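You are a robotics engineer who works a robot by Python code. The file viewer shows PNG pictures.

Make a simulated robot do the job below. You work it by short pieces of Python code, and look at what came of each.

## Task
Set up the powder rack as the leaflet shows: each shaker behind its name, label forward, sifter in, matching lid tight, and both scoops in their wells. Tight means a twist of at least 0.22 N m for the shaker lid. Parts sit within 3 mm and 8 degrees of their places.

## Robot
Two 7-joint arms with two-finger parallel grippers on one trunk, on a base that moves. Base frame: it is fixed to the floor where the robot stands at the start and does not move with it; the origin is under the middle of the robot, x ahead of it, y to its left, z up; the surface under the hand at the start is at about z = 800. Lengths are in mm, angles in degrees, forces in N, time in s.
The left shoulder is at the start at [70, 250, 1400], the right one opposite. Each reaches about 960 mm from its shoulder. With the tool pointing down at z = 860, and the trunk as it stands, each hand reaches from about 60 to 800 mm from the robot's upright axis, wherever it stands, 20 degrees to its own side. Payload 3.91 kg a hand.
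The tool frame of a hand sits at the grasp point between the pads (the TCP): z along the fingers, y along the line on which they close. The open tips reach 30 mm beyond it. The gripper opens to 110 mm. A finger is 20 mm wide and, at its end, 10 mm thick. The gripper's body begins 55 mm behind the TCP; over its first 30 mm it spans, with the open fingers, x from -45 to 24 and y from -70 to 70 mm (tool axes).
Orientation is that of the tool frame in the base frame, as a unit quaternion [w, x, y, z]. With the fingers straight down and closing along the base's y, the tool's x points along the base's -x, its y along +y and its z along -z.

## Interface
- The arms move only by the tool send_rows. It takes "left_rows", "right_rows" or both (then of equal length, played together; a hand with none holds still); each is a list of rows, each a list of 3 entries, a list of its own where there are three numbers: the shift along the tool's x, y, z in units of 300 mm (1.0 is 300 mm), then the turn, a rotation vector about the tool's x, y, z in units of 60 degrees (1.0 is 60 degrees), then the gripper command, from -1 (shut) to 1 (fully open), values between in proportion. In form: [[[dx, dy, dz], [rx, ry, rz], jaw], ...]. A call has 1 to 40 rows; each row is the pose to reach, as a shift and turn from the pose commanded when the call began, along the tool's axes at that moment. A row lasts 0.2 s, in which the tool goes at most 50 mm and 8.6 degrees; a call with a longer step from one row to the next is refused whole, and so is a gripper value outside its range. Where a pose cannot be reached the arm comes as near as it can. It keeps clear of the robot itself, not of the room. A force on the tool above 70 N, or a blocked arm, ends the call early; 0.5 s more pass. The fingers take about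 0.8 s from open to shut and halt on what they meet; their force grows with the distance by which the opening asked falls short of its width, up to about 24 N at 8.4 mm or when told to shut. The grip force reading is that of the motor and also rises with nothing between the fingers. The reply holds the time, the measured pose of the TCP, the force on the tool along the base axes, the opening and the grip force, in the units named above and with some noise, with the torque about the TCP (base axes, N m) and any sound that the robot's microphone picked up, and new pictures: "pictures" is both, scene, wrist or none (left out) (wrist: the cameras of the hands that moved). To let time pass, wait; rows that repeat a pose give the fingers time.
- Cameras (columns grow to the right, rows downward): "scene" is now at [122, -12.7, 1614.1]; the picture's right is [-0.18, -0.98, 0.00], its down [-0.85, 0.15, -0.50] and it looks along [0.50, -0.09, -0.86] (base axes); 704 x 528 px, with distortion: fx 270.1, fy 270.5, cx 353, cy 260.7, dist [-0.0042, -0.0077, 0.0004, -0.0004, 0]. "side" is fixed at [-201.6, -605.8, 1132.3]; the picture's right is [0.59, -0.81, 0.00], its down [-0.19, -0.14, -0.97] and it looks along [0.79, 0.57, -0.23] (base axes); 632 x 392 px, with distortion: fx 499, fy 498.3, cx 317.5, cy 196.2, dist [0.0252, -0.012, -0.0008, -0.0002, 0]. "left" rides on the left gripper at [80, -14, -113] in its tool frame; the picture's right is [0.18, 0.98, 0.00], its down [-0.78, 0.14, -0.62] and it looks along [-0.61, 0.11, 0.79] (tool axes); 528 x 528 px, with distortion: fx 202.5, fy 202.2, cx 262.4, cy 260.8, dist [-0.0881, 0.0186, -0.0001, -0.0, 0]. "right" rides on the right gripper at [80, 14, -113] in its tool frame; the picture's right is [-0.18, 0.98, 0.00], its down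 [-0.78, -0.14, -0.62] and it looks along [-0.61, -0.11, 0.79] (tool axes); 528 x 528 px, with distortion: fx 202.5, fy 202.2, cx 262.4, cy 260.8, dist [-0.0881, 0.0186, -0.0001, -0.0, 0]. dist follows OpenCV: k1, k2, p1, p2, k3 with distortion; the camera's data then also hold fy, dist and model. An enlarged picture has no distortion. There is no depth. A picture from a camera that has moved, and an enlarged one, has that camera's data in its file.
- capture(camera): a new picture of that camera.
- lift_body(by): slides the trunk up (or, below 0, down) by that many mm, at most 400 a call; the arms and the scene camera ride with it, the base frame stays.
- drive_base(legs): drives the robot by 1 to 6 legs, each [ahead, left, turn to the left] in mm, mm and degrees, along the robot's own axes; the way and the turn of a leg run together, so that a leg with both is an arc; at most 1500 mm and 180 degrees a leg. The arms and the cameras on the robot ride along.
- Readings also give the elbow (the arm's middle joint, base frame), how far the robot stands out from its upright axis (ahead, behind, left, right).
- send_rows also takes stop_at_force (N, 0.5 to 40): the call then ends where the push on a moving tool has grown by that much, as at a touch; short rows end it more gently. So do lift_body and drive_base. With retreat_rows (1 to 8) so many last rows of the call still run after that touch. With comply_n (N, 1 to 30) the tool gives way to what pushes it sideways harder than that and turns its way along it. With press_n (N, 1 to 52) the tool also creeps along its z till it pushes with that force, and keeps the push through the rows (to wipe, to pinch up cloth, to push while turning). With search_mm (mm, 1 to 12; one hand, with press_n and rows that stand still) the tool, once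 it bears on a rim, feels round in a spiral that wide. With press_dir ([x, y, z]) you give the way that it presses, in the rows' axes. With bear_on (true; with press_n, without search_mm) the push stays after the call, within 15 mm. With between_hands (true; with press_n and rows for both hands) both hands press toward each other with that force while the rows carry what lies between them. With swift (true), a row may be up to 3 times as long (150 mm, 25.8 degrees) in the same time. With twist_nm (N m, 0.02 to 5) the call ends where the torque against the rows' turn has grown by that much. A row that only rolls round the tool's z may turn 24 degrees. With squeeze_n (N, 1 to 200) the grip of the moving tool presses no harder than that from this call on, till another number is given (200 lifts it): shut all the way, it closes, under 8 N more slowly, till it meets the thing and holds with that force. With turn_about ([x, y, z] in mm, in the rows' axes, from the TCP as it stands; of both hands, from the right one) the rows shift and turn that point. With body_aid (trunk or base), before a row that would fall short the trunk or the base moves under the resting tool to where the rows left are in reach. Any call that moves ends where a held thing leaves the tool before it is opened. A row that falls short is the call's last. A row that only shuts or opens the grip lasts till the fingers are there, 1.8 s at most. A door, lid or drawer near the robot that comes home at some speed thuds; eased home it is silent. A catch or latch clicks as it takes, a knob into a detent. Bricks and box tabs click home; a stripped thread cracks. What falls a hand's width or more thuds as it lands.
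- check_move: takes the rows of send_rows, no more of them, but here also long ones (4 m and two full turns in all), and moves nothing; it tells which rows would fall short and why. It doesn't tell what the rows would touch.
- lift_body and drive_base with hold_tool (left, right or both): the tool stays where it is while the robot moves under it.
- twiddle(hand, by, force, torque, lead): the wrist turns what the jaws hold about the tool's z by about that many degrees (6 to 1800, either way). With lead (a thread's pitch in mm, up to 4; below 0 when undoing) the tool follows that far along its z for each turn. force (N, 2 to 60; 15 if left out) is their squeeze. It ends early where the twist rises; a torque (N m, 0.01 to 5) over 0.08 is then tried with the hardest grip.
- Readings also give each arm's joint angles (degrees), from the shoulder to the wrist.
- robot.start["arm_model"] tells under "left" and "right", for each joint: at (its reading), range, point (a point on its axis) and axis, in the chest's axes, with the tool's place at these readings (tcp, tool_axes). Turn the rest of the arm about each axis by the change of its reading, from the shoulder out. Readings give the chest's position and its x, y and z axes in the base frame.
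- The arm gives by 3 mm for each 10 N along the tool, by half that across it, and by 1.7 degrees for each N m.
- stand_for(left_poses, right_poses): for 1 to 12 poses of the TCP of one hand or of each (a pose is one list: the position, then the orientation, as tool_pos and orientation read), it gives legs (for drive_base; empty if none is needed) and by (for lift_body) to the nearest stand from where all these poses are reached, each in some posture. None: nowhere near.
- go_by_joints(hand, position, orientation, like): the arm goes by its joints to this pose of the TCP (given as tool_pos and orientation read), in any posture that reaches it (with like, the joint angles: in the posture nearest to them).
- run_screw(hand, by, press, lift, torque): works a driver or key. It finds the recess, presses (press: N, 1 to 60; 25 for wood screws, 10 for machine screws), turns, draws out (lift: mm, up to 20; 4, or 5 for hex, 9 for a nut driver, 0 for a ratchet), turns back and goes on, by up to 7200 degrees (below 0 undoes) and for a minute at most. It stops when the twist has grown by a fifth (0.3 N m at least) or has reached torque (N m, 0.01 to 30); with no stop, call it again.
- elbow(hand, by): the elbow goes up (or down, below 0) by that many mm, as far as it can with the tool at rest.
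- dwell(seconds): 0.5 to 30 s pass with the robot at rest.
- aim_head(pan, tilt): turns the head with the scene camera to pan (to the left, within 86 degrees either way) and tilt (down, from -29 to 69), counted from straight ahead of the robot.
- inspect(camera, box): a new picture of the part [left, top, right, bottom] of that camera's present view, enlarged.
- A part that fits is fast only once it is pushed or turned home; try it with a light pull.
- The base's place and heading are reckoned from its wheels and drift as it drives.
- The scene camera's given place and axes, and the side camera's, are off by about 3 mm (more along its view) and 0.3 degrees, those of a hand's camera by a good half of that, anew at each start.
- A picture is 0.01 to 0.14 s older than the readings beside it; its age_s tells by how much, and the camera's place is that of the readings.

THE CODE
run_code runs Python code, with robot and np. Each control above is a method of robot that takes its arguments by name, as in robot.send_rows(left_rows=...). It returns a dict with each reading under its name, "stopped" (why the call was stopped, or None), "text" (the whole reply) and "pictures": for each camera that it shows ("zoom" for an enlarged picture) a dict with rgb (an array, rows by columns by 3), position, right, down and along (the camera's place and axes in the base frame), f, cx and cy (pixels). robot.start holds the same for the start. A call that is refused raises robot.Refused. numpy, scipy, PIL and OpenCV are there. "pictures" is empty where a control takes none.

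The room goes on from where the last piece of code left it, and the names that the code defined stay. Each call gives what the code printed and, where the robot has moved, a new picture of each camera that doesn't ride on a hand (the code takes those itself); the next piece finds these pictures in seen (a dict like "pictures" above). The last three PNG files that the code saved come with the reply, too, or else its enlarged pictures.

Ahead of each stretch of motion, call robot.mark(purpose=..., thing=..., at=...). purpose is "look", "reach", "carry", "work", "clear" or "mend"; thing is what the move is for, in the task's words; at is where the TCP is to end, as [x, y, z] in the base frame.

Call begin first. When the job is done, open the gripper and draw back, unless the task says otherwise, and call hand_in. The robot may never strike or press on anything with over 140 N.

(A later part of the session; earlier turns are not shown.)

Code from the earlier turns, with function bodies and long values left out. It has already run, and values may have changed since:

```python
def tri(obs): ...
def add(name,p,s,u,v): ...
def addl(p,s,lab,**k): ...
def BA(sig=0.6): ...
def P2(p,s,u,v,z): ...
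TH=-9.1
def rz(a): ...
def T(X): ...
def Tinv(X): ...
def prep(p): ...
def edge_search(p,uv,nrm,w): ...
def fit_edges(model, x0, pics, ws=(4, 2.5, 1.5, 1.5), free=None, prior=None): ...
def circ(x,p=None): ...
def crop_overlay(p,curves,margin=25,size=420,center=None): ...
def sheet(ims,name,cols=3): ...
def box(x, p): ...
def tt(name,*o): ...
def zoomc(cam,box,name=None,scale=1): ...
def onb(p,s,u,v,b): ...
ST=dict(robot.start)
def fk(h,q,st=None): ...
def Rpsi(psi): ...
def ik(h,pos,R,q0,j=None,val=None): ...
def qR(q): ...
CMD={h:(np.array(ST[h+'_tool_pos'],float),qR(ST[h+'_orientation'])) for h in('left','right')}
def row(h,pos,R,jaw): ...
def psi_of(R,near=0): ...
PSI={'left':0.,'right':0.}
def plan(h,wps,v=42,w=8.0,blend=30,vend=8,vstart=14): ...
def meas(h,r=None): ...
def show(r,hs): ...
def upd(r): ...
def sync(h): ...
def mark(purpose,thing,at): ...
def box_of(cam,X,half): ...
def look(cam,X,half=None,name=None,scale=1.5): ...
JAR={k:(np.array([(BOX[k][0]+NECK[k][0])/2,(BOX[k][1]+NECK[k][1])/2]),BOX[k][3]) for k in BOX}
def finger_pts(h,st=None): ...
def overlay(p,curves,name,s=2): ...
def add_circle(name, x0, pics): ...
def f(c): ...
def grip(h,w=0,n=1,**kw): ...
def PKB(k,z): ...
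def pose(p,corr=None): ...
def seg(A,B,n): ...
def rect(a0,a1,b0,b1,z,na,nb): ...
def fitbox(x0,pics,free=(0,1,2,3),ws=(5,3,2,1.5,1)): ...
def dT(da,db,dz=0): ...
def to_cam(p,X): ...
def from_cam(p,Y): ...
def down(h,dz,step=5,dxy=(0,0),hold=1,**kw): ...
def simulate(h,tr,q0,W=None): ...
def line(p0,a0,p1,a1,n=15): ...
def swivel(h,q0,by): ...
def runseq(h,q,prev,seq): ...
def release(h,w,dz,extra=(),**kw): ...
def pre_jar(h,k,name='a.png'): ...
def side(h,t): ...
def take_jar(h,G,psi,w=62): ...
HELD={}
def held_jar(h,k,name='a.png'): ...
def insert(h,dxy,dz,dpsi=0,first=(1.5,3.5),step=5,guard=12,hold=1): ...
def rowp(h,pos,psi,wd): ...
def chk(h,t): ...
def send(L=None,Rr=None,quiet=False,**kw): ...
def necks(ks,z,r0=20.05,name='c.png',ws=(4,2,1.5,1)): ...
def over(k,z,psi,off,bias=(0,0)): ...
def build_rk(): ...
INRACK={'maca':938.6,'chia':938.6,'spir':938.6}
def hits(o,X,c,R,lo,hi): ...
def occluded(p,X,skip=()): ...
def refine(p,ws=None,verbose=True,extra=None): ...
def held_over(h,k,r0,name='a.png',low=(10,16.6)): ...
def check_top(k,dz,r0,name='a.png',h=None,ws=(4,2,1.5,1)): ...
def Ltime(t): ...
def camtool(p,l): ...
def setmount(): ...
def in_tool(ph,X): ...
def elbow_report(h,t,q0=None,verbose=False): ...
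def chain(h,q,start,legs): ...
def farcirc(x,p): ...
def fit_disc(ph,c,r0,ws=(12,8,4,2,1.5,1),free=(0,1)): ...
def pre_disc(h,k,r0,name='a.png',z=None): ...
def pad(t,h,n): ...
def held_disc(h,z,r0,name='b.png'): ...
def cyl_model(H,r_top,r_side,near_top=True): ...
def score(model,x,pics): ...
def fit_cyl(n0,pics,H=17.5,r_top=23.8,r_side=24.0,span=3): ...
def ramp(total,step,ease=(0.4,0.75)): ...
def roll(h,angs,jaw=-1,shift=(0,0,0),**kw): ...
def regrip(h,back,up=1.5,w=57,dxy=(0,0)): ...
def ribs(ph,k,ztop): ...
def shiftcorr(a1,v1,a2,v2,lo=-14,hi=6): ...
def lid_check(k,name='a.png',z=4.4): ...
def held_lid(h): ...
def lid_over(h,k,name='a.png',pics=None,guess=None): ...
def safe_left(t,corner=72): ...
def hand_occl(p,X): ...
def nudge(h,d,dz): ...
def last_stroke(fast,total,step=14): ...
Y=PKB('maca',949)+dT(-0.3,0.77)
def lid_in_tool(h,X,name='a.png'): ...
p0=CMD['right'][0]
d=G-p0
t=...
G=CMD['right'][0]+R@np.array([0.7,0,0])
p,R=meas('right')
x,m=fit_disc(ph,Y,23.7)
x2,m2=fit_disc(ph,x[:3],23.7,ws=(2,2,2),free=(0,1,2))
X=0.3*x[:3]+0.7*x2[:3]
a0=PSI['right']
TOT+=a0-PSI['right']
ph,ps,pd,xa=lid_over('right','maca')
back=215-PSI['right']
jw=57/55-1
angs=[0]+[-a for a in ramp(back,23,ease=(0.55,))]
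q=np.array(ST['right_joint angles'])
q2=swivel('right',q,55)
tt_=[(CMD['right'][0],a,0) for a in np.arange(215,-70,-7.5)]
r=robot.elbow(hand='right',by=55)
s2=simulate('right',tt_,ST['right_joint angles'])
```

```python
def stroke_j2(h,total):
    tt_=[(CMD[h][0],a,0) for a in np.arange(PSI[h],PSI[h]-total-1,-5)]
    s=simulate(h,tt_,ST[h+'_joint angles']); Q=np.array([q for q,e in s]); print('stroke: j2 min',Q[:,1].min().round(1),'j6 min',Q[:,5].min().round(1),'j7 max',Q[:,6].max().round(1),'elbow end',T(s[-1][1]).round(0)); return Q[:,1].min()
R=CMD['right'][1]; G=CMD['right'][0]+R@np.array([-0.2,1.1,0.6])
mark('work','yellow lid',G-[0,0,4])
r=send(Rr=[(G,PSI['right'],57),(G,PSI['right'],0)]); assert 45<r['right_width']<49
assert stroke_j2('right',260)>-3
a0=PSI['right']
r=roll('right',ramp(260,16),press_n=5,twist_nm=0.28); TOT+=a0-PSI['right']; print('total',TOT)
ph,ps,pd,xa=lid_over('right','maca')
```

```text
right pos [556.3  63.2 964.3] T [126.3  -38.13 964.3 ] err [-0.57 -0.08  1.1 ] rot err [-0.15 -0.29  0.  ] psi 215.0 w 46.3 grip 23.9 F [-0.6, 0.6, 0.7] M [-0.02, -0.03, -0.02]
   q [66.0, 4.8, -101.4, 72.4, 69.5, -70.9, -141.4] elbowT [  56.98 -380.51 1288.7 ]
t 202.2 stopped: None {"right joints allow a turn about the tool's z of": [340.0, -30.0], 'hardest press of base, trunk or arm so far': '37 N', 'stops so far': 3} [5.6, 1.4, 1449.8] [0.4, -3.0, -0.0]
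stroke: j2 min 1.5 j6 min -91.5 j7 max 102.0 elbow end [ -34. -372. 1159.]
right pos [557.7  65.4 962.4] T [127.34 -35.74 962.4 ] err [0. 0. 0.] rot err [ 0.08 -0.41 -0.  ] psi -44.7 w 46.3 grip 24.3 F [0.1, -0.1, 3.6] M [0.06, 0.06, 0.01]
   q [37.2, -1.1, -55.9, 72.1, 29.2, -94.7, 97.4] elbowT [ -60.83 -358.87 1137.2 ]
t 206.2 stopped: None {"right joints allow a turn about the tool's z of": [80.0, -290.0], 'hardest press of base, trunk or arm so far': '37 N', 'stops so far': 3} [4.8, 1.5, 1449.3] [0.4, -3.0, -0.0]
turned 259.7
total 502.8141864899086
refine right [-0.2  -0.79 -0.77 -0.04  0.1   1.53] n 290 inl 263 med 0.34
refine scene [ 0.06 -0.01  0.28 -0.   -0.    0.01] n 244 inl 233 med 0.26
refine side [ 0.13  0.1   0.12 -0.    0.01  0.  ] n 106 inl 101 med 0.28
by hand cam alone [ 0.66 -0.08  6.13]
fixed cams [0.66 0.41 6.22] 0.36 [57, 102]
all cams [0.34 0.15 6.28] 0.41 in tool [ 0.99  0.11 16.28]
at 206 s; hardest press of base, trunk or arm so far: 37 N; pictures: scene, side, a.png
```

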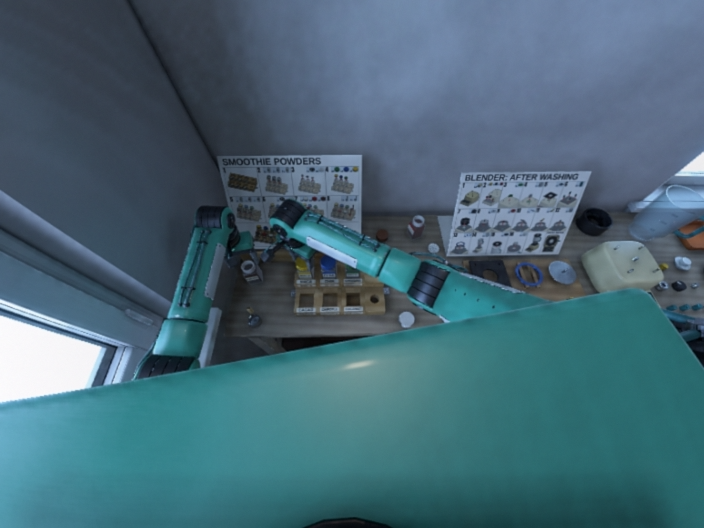

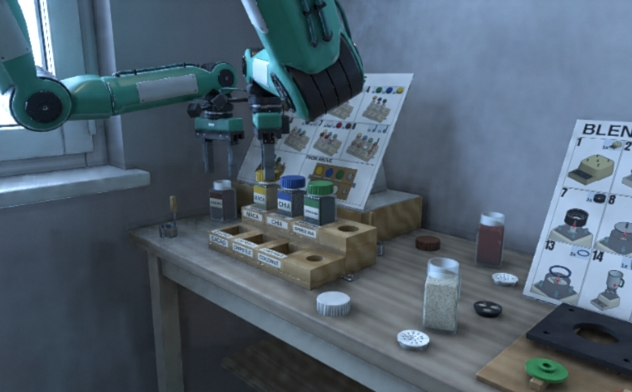

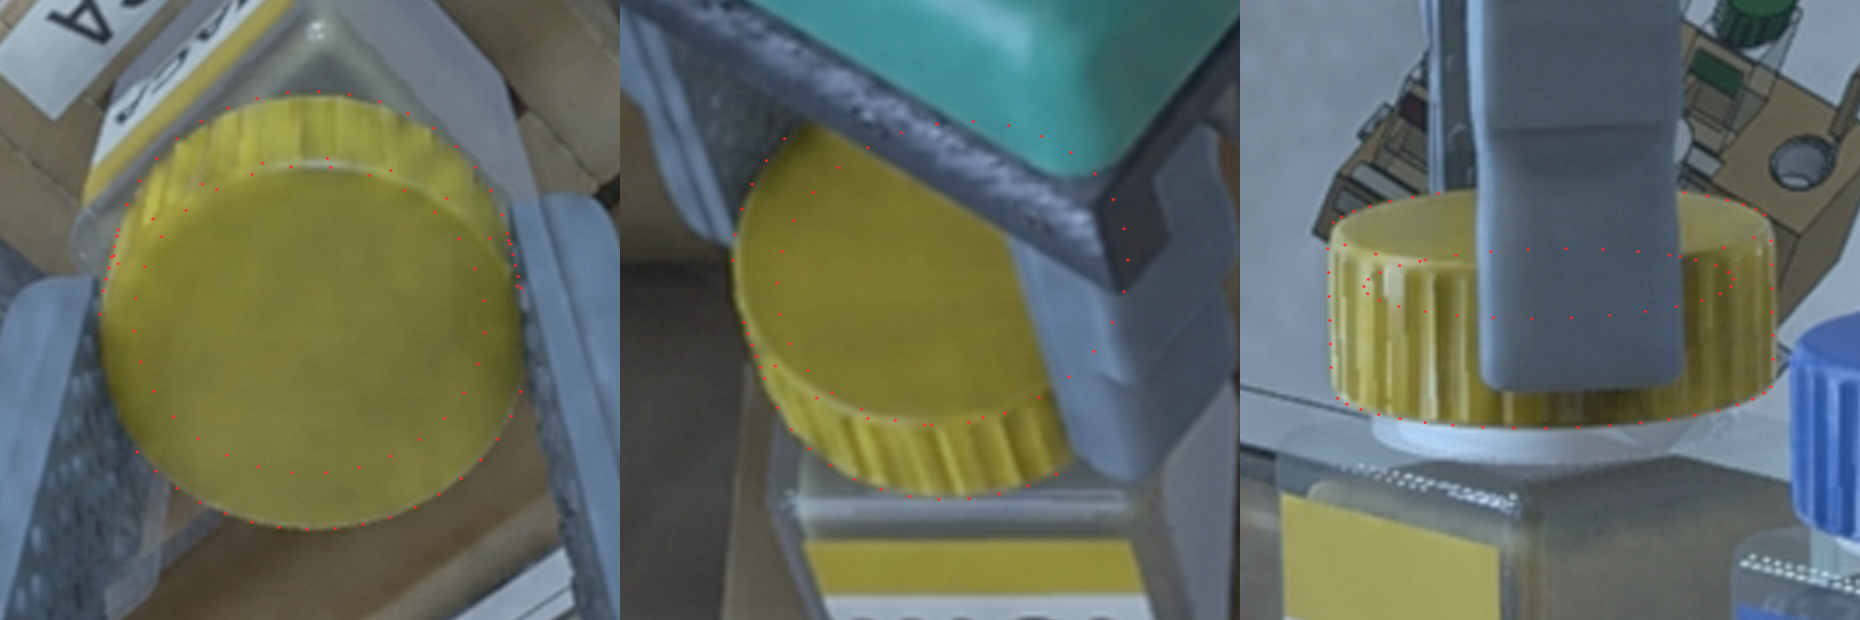

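```python
r=regrip('right',260,up=1.0,dxy=(-0.7,-0.5)); a0=PSI['right']
assert stroke_j2('right',265)>-3
angs=last_stroke(205,268)
r=roll('right',angs,press_n=5,twist_nm=0.32); TOT+=a0-PSI['right']; print('total',TOT)
lid_check('maca')
```

```text
right pos [558.1  63.  961.1] T [128.11 -38.05 961.1 ] err [0. 0. 0.] rot err [-0.26 -0.68  0.  ] psi 215.0 w 46.4 grip 24.4 F [0.6, 0.3, 0.4] M [0.01, -0.01, -0.01]
   q [63.7, 5.2, -98.3, 72.4, 66.3, -72.7, -142.1] elbowT [  49.79 -386.82 1269.4 ]
t 210.2 stopped: None {"right joints allow a turn about the tool's z of": [340.0, -30.0], 'hardest press of base, trunk or arm so far': '37 N', 'stops so far': 3} [5.2, 1.2, 1451.9] [0.4, -3.0, -0.0]
turned -259.7
stroke: j2 min -1.2 j6 min -93.9 j7 max 102.2 elbow end [ -58. -358. 1143.]
right pos [557.1  63.5 960.3] T [127.04 -37.71 960.3 ] err [0. 0. 0.] rot err [ 0.86 -0.46 -0.  ] psi -14.7 w 46.4 grip 23.8 F [0.3, 1.1, -0.3] M [0.05, -0.02, -0.02]
   q [37.5, -0.3, -56.9, 72.4, 30.6, -93.3, 68.0] elbowT [ -60.33 -365.78 1143.6 ]
t 216.1 stopped: stopped in row 23 (right hand): the torque grew by the amount asked; the commanded pose is now the measured one {"right joints allow a turn about the tool's z of": [90.0, -260.0], 'hardest press of base, trunk or arm so far': '37 N', 'stops so far': 3} [5.0, 1.2, 1451.8] [0.4, -3.0, -0.0]
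turned 229.7
total 732.537305579438
maca lid top - pocket centre [-1.1   0.04  4.7 ] 0.52
at 216 s; hardest press of base, trunk or arm so far: 37 N; pictures: scene, side, a.png
```

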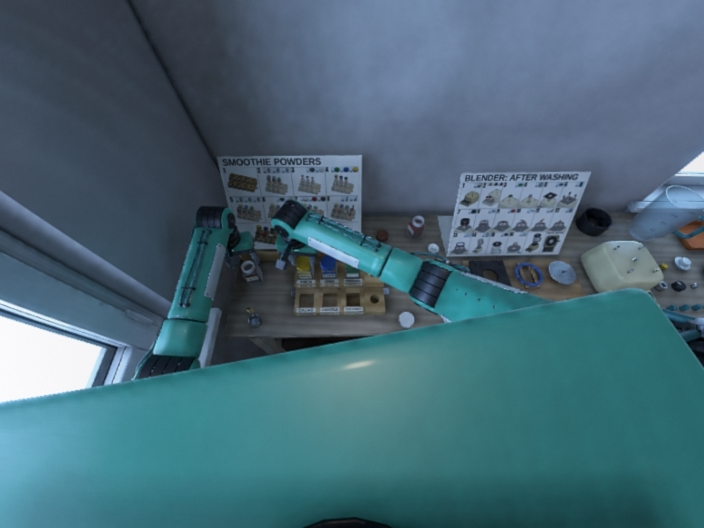

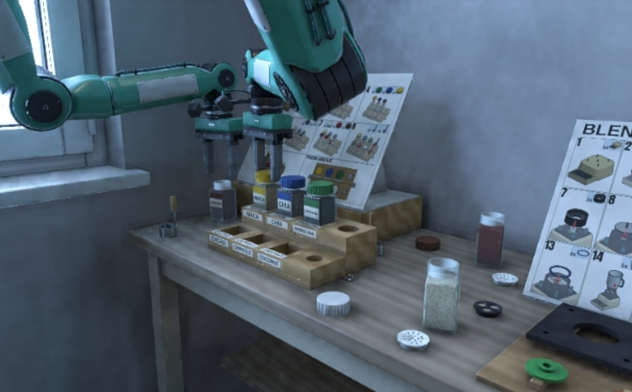

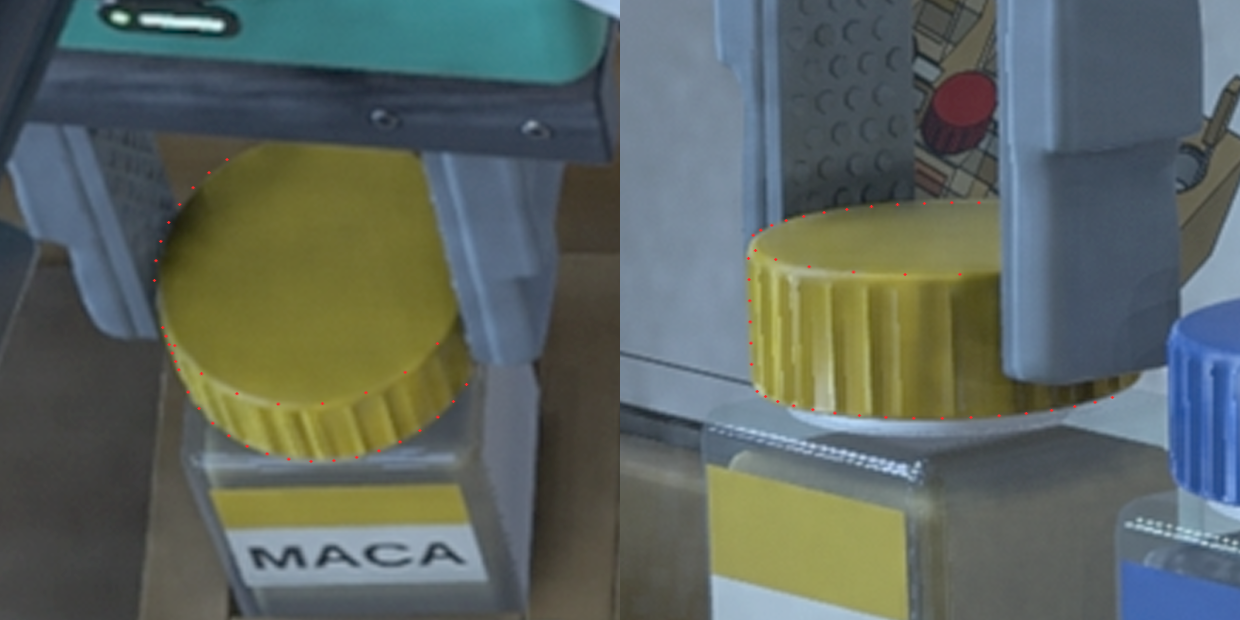

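```python
INRACK['maca']=943
ph,xn,xb=pre_jar('left','cacao')
cT=T([*JAR['cacao'][0],0])[:2]
qL=np.array(ST['left_joint angles']); qR_=np.array(ST['right_joint angles'])
print('LEFT')
chain('left',qL,(CMD['left'][0],PSI['left']),[('down',[([*cT,884],2.7)]),('carry',[([*cT,940],2.7),([41.65,60,940],-9.1),([41.65,-37.4,940],-9.1),([41.65,-37.4,929],-9.1)]),('insert',[([41.65,-37.4,896],-9.1)]),('up',[([41.65,-37.4,945],-9.1),([0,100,960],-9.1)])])
print('RIGHT')
hT=T([*JAR['chip'][0],0])[:2]; oT=T([*JAR['coco'][0],0])[:2]
chain('right',qR_,(CMD['right'][0],PSI['right']),[('to chip',[([125.6,-37.4,1000],-14.7),([*hT,990],-77.8),([*hT,940],-77.8)]),('down',[([*hT,884],-77.8)]),
 ('carry',[([*hT,1000],-77.8),([40,-330,1000],-20),([41.65,-113.3,940],-9.1),([41.65,-113.3,929],-9.1)]),('insert',[([41.65,-113.3,896],-9.1)]),('to coco',[([41.65,-113.3,950],-9.1),([*oT,960],107.4),([*oT,884],107.4)]),
 ('carry',[([*oT,940],107.4),([41.65,-189.2,940],-9.1),([41.65,-189.2,896],-9.1)])])
```

```text
neck hand [601.52 249.51 892.7   20.05] 0.48712995058106434 was [603.19 249.13] 2.6648304630408757
box hand [601.63 248.87 801.     1.9   22.5   75.5 ] 0.3090331390501925
neck scene [603.46 249.33 892.7   20.05] 0.16490756012915997
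in tool (reported) [ 3.1  -0.05 46.31]
LEFT
   down {'maxb': 172, 'minz': 1096, 'j6': -96, 'j7': (15, 16), 'j2': 11, 'corner': 92, 'end': array([-226.,  166., 1096.]), 'q': array([ 23.,  11., -17.,  70.,  16., -90.,  15.])}
   carry {'maxb': 172, 'minz': 1062, 'j6': -104, 'j7': (15, 22), 'j2': 4, 'corner': 94, 'end': array([-298.,   99., 1062.]), 'q': array([  10.,    4.,  -31.,   95.,    8., -102.,   22.])}
   insert {'maxb': 99, 'minz': 1061, 'j6': -100, 'j7': (22, 22), 'j2': 4, 'corner': 241, 'end': array([-302.,   99., 1061.]), 'q': array([ 10.,   4., -31.,  90.,   8., -97.,  22.])}
   up {'maxb': 186, 'minz': 1061, 'j6': -106, 'j7': (15, 22), 'j2': 4, 'corner': 141, 'end': array([-351.,  186., 1070.]), 'q': array([   5.,   17.,  -19.,  107.,   18., -105.,   15.])}
RIGHT
   to chip {'maxb': -361, 'minz': 1144, 'j6': -99, 'j7': (68, 87), 'j2': -1, 'corner': 288, 'end': array([ -35., -527., 1175.]), 'q': array([ 39.,  23., -28.,  54.,  34., -86.,  85.])}
   down {'maxb': -504, 'minz': 1173, 'j6': -84, 'j7': (82, 85), 'j2': 19, 'corner': 746, 'end': array([ -29., -504., 1173.]), 'q': array([ 40.,  19., -29.,  43.,  33., -77.,  82.])}
   carry {'maxb': -448, 'minz': 1100, 'j6': -101, 'j7': (66, 87), 'j2': 10, 'corner': 232, 'end': array([-117., -448., 1100.]), 'q': array([ 26.,  10., -58.,  90.,  27., -96.,  66.])}
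   insert {'maxb': -445, 'minz': 1096, 'j6': -94, 'j7': (65, 66), 'j2': 10, 'corner': 234, 'end': array([-123., -445., 1096.]), 'q': array([ 25.,  10., -59.,  86.,  26., -91.,  65.])}
   to coco {'maxb': -447, 'minz': 1098, 'j6': -98, 'j7': (-62, 65), 'j2': 10, 'corner': 231, 'end': array([-147., -744., 1272.]), 'q': array([ 28.,  61., -73., 101.,  52., -59., -62.])}
   carry {'maxb': -516, 'minz': 1103, 'j6': -95, 'j7': (-61, 64), 'j2': 20, 'corner': 276, 'end': array([-132., -516., 1103.]), 'q': array([ 22.,  20., -57.,  94.,  29., -90.,  63.])}
at 216 s; hardest press of base, trunk or arm so far: 37 N; pictures: a.png
```

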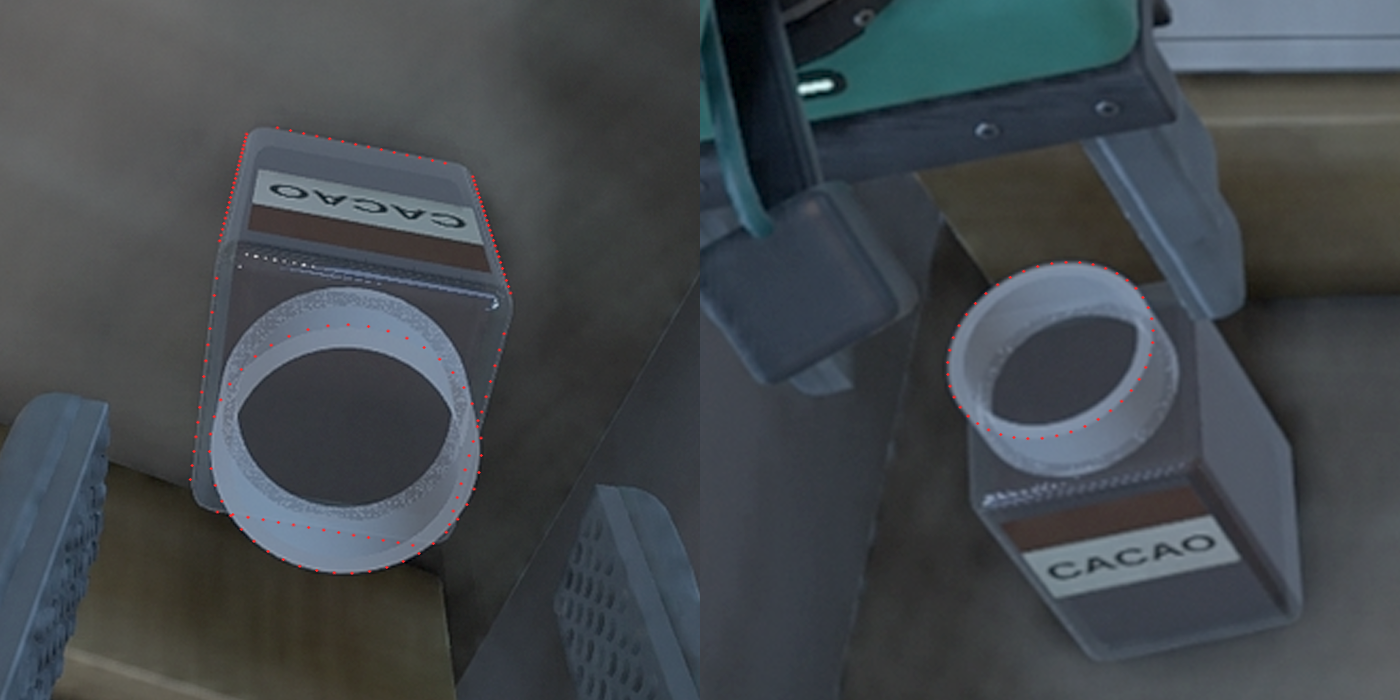

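```python
o=in_tool(ph,xn[:3]); print('cacao in tool',o)
R=CMD['left'][1]; yawL=2.2
GL=CMD['left'][0]+R@np.array([0.7*o[0],0.7*o[1],0]); GL[2]=884
tL=plan('left',[(GL,yawL,62)],v=24)
c,yaw=JAR['chip']; A=yaw-90
tR=release('right',57,42,extra=[(Tinv([150,-280,1002]),-50,62),(np.r_[c,990],A,64),(np.r_[c,940],A,64)],blend=[10,60,30])
print(len(tR),[(T(p).round(0).tolist(),round(a)) for p,a,w in tR])
tL=pad(tL,'left',len(tR))
assert safe_left(tL) and chk('right',tR) and chk('left',tL)
elbow_report('right',tR,verbose=True)
mark('reach','CACAO shaker',GL)
r=send(L=tL,Rr=tR); assert not r['stopped']
r=grip('left'); assert 42<r['left_width']<47.5
h='left'; ph=look(h,np.array(GL)-[0,0,15],110); p,R=meas(h)
xn,m=fit_edges(circ,[p[0],p[1],892.7,20.05],[ph],ws=(14,8,4,2,1.5,1),free=[0,1]); xn,m=fit_edges(circ,xn,[ph],ws=(2,1.5,1),free=[0,1,2])
offL=in_tool(ph,xn[:3]); print('neck in tool',offL,R.T@(xn[:3]-p),m); HELD[h]=(to_cam(ph,xn[:3]),offL,ph,xn)
phR,xnR,xbR=pre_jar('right','chip'); print(in_tool(phR,xnR[:3]))
lid_check('maca','b.png')
```

```text
cacao in tool [ 0.71  0.15 45.74]
18 [([127.0, -38.0, 960.0], -15), ([127.0, -38.0, 960.0], -15), ([127.0, -38.0, 977.0], -15), ([128.0, -45.0, 1002.0], -16), ([132.0, -85.0, 1002.0], -22), ([135.0, -127.0, 1002.0], -28), ([139.0, -168.0, 1002.0], -34), ([143.0, -210.0, 1002.0], -40), ([150.0, -251.0, 1002.0], -46), ([168.0, -289.0, 1001.0], -52), ([195.0, -320.0, 999.0], -57), ([226.0, -348.0, 997.0], -62), ([257.0, -376.0, 994.0], -68), ([287.0, -403.0, 992.0], -72), ([311.0, -424.0, 987.0], -76), ([320.0, -433.0, 967.0], -78), ([320.0, -433.0, 950.0], -78), ([320.0, -433.0, 940.0], -78)]
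left {'maxb': 174, 'minz': 1096, 'j6': -98, 'j7': (14, 16), 'j2': 11, 'corner': 92, 'end': array([-227.,  167., 1096.]), 'q': array([ 23.,  11., -17.,  70.,  16., -90.,  14.])}
check right every row is in reach
check left every row is in reach
right {'maxb': -360, 'minz': 1125, 'j6': -103, 'j7': (68, 88), 'j2': -1, 'corner': 288, 'end': array([ -35., -526., 1175.]), 'q': array([ 39.,  22., -28.,  54.,  34., -86.,  85.])}
left pos [604.1 248.3 883.1] T [144.22 152.2  883.1 ] err [ 1.41 -0.91 -0.9 ] rot err [ 0.11  0.23 -0.02] psi 2.2 w 62.5 grip 0.1 F [-0.3, -0.6, -0.9] M [-0.01, -0.02, 0.01]
   q [22.2, 11.2, -17.1, 71.5, 16.3, -90.1, 14.4] elbowT [-230.59  166.09 1093.6 ]
right pos [ 687.  -357.1  935. ] T [ 321.83 -432.47  935.  ] err [ 1.51  0.27 -5.  ] rot err [ 0.75 -0.9   0.16] psi -77.8 w 63.4 grip 0.0 F [0.2, 0.2, 0.3] M [0.01, 0.02, 0.02]
   q [37.9, 22.7, -26.6, 56.2, 34.0, -85.3, 85.0] elbowT [ -39.16 -532.73 1170.  ]
t 221.3 stopped: None {"left joints allow a turn about the tool's z of": [210.0, -130.0], "right joints allow a turn about the tool's z of": [120.0, -270.0], 'hardest press of base, trunk or arm so far': '37 N', 'stops so far': 3} [6.4, -1.0, 1452.4] [0.4, -3.0, -0.0]
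left pos [604.3 248.3 883.2] T [144.42 152.23 883.2 ] err [ 1.61 -0.91 -0.8 ] rot err [ 0.11  0.23 -0.02] psi 2.2 w 45.6 grip 23.7 F [0.2, 1.1, 2.9] M [-0.02, -0.03, -0.01]
   q [22.3, 11.1, -17.1, 71.3, 16.3, -90.1, 14.4] elbowT [-229.9   165.59 1094.4 ]
t 222.3 stopped: None {"left joints allow a turn about the tool's z of": [210.0, -130.0], 'hardest press of base, trunk or arm so far': '37 N', 'stops so far': 3} [6.1, -1.0, 1452.4] [0.4, -3.0, -0.0]
neck in tool [-0.92 -0.12 -7.66] [ 0.02 -0.09 -7.88] 0.13145842080995465
neck hand [ 686.83 -356.27  892.7    20.05] 0.1558664666745031 was [ 685.49 -357.37] 12.179274455401023
box hand [ 687.23 -355.73  801.     13.68   22.5    75.5 ] 0.38110012918008973
neck scene [ 685.31 -357.01  892.7    20.05] 0.20360602318622656
in tool (reported) [ 0.33 -0.68 42.3 ]
[ 0.59  0.23 42.56]
maca lid top - pocket centre [ 0.33 -0.2   4.38] 0.33
at 222 s; hardest press of base, trunk or arm so far: 37 N; pictures: scene, side, a.png, b.png
```

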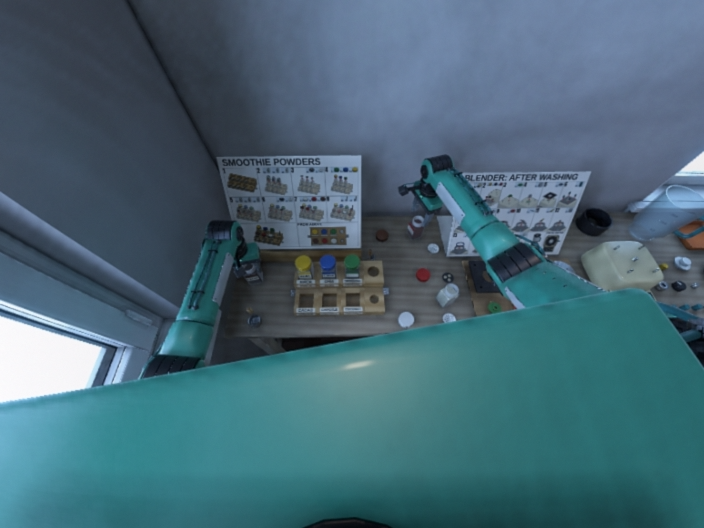

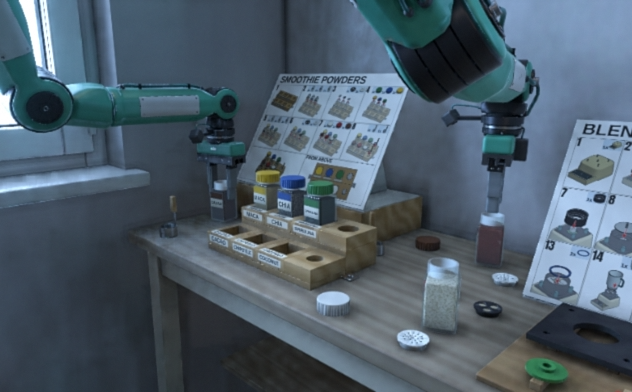

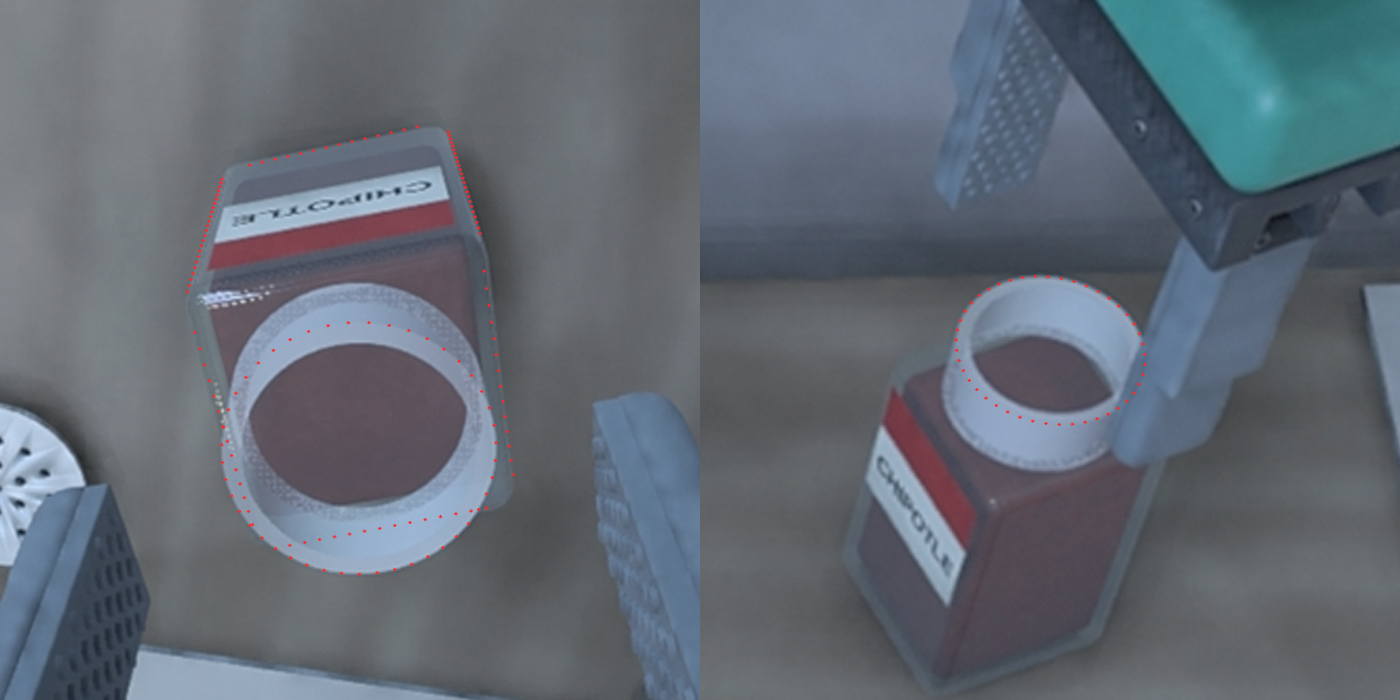

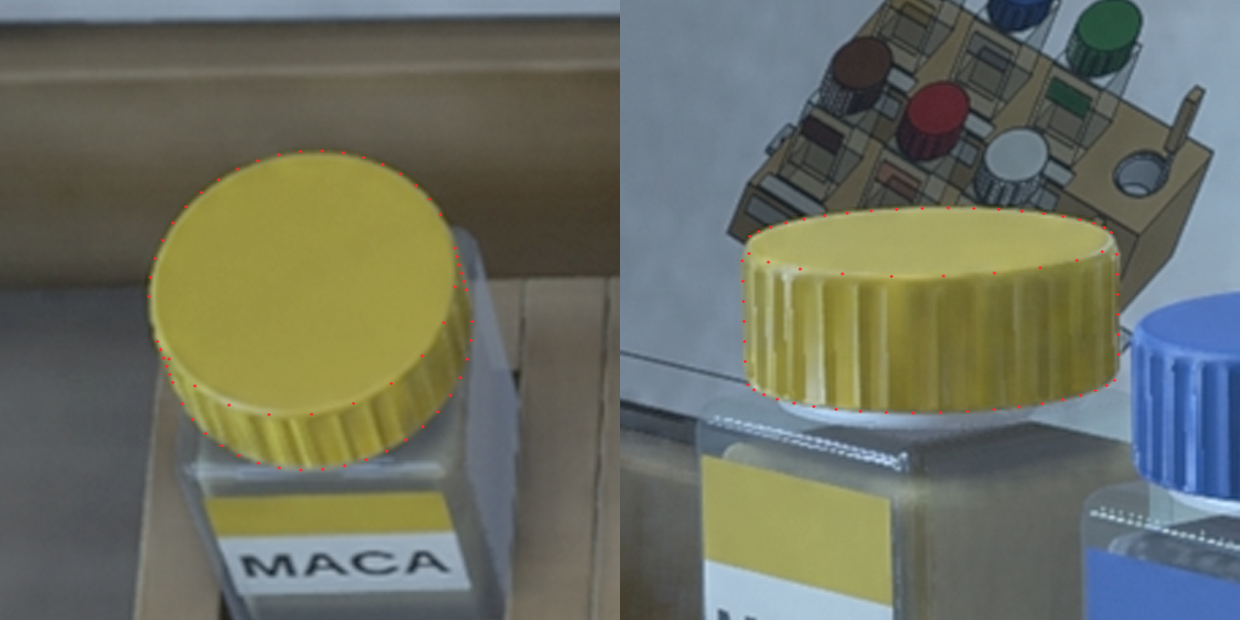

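```python
H=PKB('cacao',929.5)-Rpsi(TH)@np.array([-0.5,0,0])
p0=CMD['left'][0]
tL=plan('left',[(np.r_[p0[:2],944],PSI['left'],0),(Tinv([44,50,944]),TH,0),(np.r_[H[:2],944],TH,0),(H,TH,0)],blend=[35,45,12],v=36)
print([(T(p).round(0).tolist(),round(a)) for p,a,w in tL])
o=in_tool(phR,xnR[:3]); R=CMD['right'][1]
GR=CMD['right'][0]+R@np.array([o[0],o[1],o[2]+8.3]); AR=12.9-90
tR=pad(plan('right',[(GR,AR,62)],v=22),'right',len(tL))
assert safe_left(tL) and chk('right',tR) and chk('left',tL)
mark('carry','CACAO shaker',H-[0,0,33])
r=send(L=tL,Rr=tR); assert not r['stopped']
ph,xn,out=held_jar('left','cacao')
```

```text
[([143.0, 153.0, 899.0], 2), ([141.0, 151.0, 925.0], 2), ([124.0, 133.0, 944.0], 0), ([101.0, 109.0, 944.0], -3), ([77.0, 85.0, 944.0], -5), ([57.0, 58.0, 944.0], -8), ([45.0, 27.0, 944.0], -9), ([42.0, -1.0, 944.0], -9), ([42.0, -23.0, 944.0], -9), ([41.0, -36.0, 938.0], -9), ([41.0, -37.0, 930.0], -9)]
left {'maxb': 171, 'minz': 1062, 'j6': -104, 'j7': (15, 22), 'j2': 4, 'corner': 94, 'end': array([-298.,   99., 1062.]), 'q': array([  10.,    4.,  -31.,   95.,    9., -102.,   22.])}
check right every row is in reach
check left every row is in reach
left pos [472.5  78.8 927.9] T [ 41.09 -35.98 927.9 ] err [ 0.16  1.41 -1.6 ] rot err [ 0.24  0.1  -0.19] psi -9.1 w 45.6 grip 24.3 F [-0.1, -0.8, -1.2] M [-0.02, -0.02, -0.01]
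   q [10.0, 3.9, -30.6, 95.8, 8.4, -102.3, 22.3] elbowT [-300.64   98.26 1062.7 ]
right pos [ 686.4 -355.5  885.6] T [ 320.98 -430.99  885.6 ] err [ 0.81  1.25 -3.54] rot err [ 0.54 -0.43 -0.08] psi -77.1 w 62.3 grip 0.0 F [0.5, -0.7, 0.1] M [-0.01, 0.02, 0.0]
   q [38.8, 19.6, -27.4, 46.3, 32.5, -78.1, 81.9] elbowT [ -36.15 -506.62 1163.2 ]
t 225.0 stopped: None {"left joints allow a turn about the tool's z of": [240.0, -60.0], "right joints allow a turn about the tool's z of": [100.0, -260.0], 'hardest press of base, trunk or arm so far': '37 N', 'stops so far': 3} [4.9, -0.2, 1450.7] [0.4, -3.0, -0.0]
refine left [-0.25  0.38  0.05  0.03  0.02 -0.01] n 162 inl 161 med 0.25
refine scene [ 0.23 -0.11 -0.14 -0.    0.    0.  ] n 284 inl 282 med 0.29
refine side [ 0.44  0.26  0.34 -0.03  0.    0.01] n 225 inl 180 med 0.39
neck by earlier grip [  1.25  -0.55 936.01]
neck (hand cam) [  1.3   -0.5  935.96] 0.1883261247328998
  body left [  0.91  -0.68 843.96] 0.58 0.23296126089886646
  body scene [  0.92  -1.17 843.96] 0.0 0.3784845669085851
at 225 s; hardest press of base, trunk or arm so far: 37 N; pictures: scene, side, a.png
```

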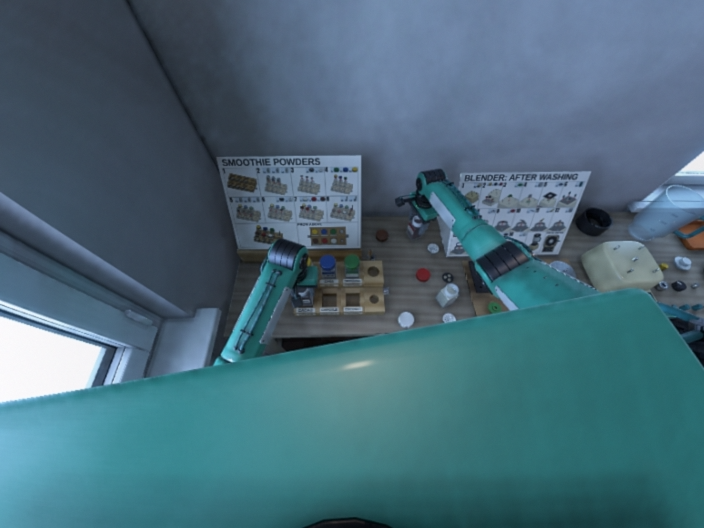

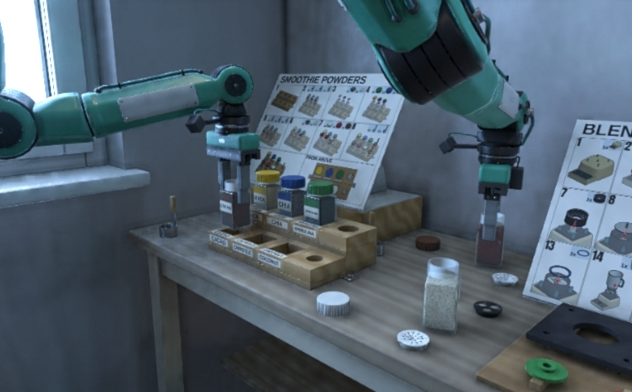

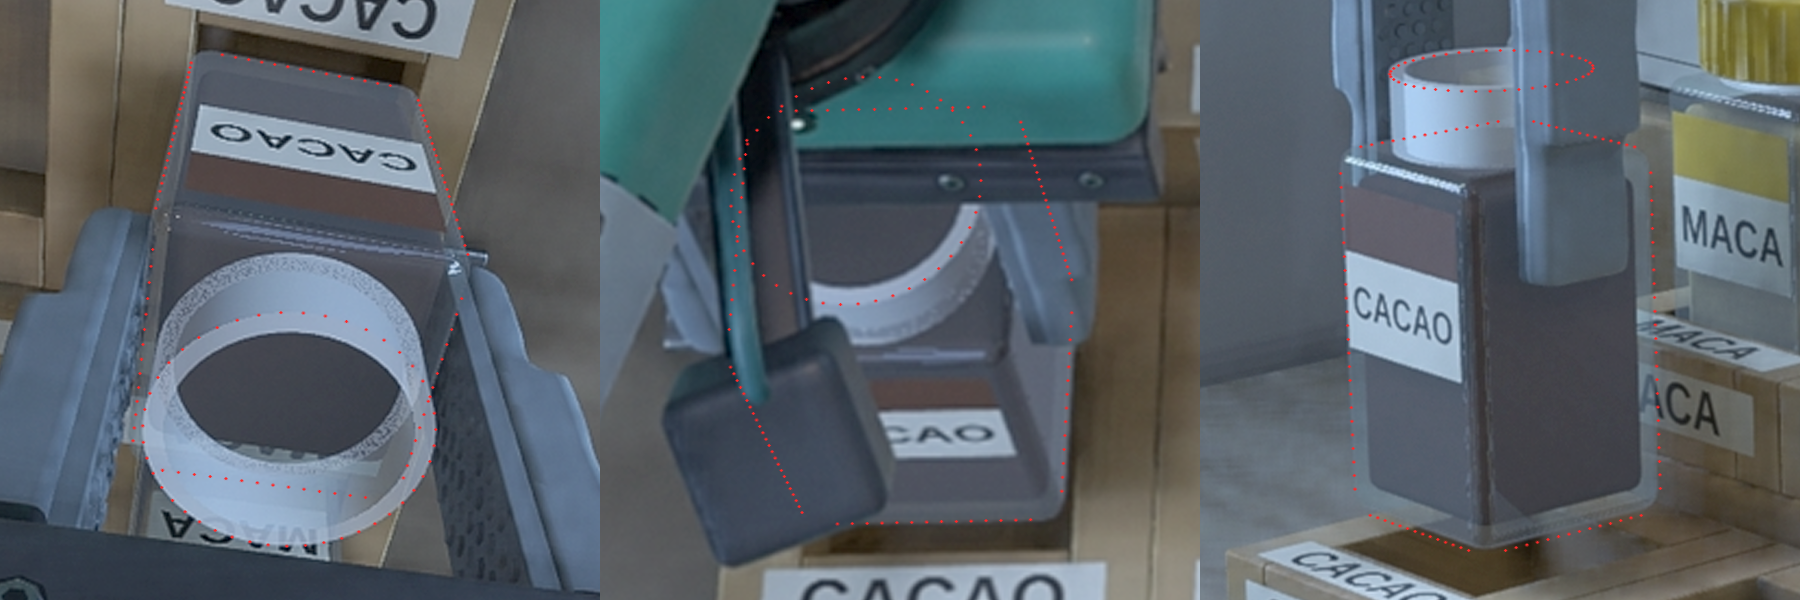

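```python
r=insert('left',(-1.0,0.75),31.3,dpsi=-0.3,guard=12)
ph,xn,out=held_jar('left','cacao')
```

```text
left pos [473.1  78.5 898.1] T [ 41.73 -36.19 898.1 ] err [ 1.63  0.21 -0.1 ] rot err [0.35 0.09 0.22] psi -9.4 w 45.6 grip 23.7 F [0.0, 1.1, -0.6] M [0.1, -0.01, 0.03]
   q [9.3, 3.9, -31.0, 91.8, 7.9, -97.7, 22.0] elbowT [-305.65   99.79 1061.1 ]
t 227.1 stopped: None {"left joints allow a turn about the tool's z of": [240.0, -60.0], 'hardest press of base, trunk or arm so far': '37 N', 'stops so far': 3} [4.7, 0.0, 1450.7] [0.4, -3.0, -0.0]
refine left [-0.41 -0.24 -0.58  0.11  0.12 -0.06] n 109 inl 109 med 0.25
refine scene [ 0.33 -0.04 -0.35 -0.    0.    0.01] n 268 inl 265 med 0.28
refine side [ 0.68  0.41  0.55 -0.04  0.01  0.02] n 290 inl 242 med 0.32
neck by earlier grip [  0.27  -0.8  905.52]
neck (hand cam) [  0.31  -0.75 905.43] 0.17966685232920435
  body left [  0.18  -0.73 813.43] 0.81 0.5582620107864087
  body scene [  0.88  -0.64 813.43] 0.0 0.9156414900079163
at 227 s; hardest press of base, trunk or arm so far: 37 N; pictures: scene, side, a.png
```

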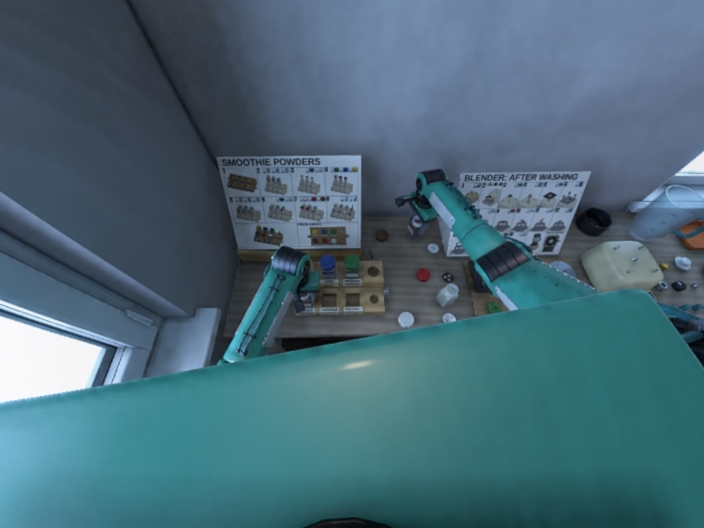

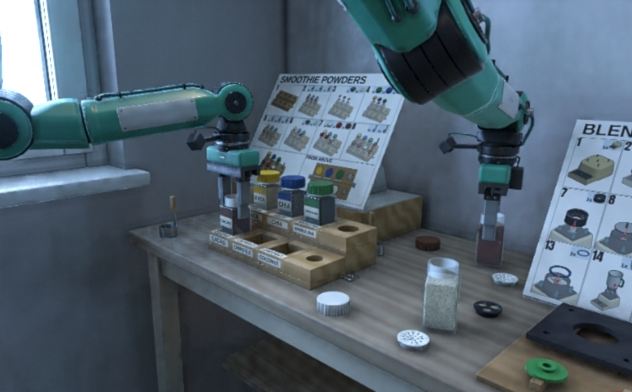

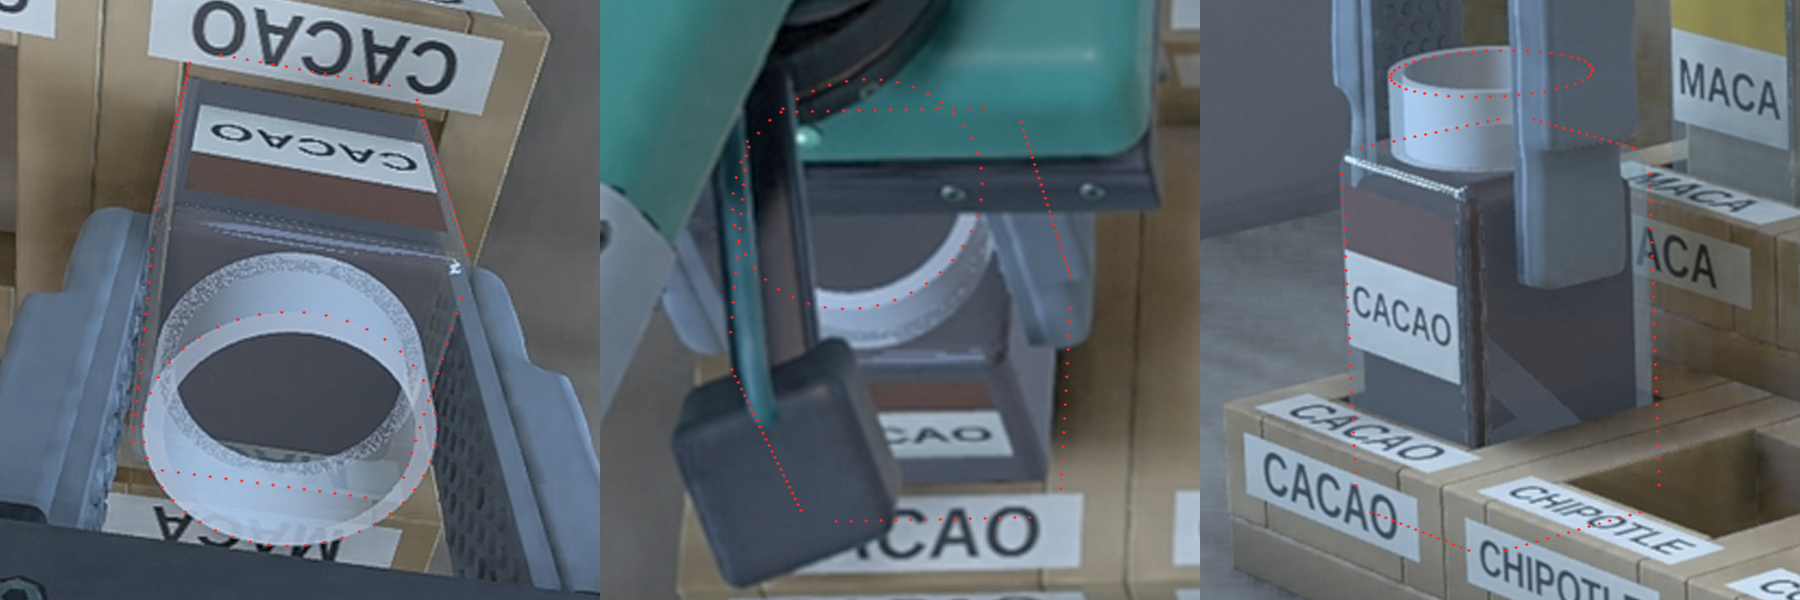

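```python
qL=np.array(ST['left_joint angles'])
legs=[('park',[([41.65,-37.4,945],-9.1),([70,160,950],-9.1)]),('to scoop',[([0,129,940],-9.1),([0,129,895],-9.1)]),
('carry',[([0,129,1010],-9.1),([-20,0,1030],-40),([0,-230,1030],-90),([125.65,-276,1000],-99.1),([125.65,-276,941],-99.1)])]
chain('left',qL,(CMD['left'][0],PSI['left']),legs)
p=look('side',Tinv([-10,128,845]),22,'a.png',1.6)
p=look('scene',Tinv([-10,128,845]),22,'b.png',1.6)
```

```text
park {'maxb': 204, 'minz': 1060, 'j6': -104, 'j7': (8, 22), 'j2': 4, 'corner': 81, 'end': array([-294.,  204., 1085.]), 'q': array([  14.,   18.,  -17.,   93.,   21., -101.,    8.])}
   to scoop {'maxb': 203, 'minz': 1070, 'j6': -102, 'j7': (9, 11), 'j2': 18, 'corner': 87, 'end': array([-365.,  192., 1070.]), 'q': array([  3.,  18., -18.,  98.,  18., -95.,  11.])}
   carry {'maxb': 202, 'minz': 1071, 'j6': -116, 'j7': (-41, 13), 'j2': -14, 'corner': 115, 'end': array([-125.,   -4., 1155.]), 'q': array([ 38., -14., -61.,  58.,  26., -89., -41.])}
at 227 s; hardest press of base, trunk or arm so far: 37 N; pictures: a.png, b.png
```

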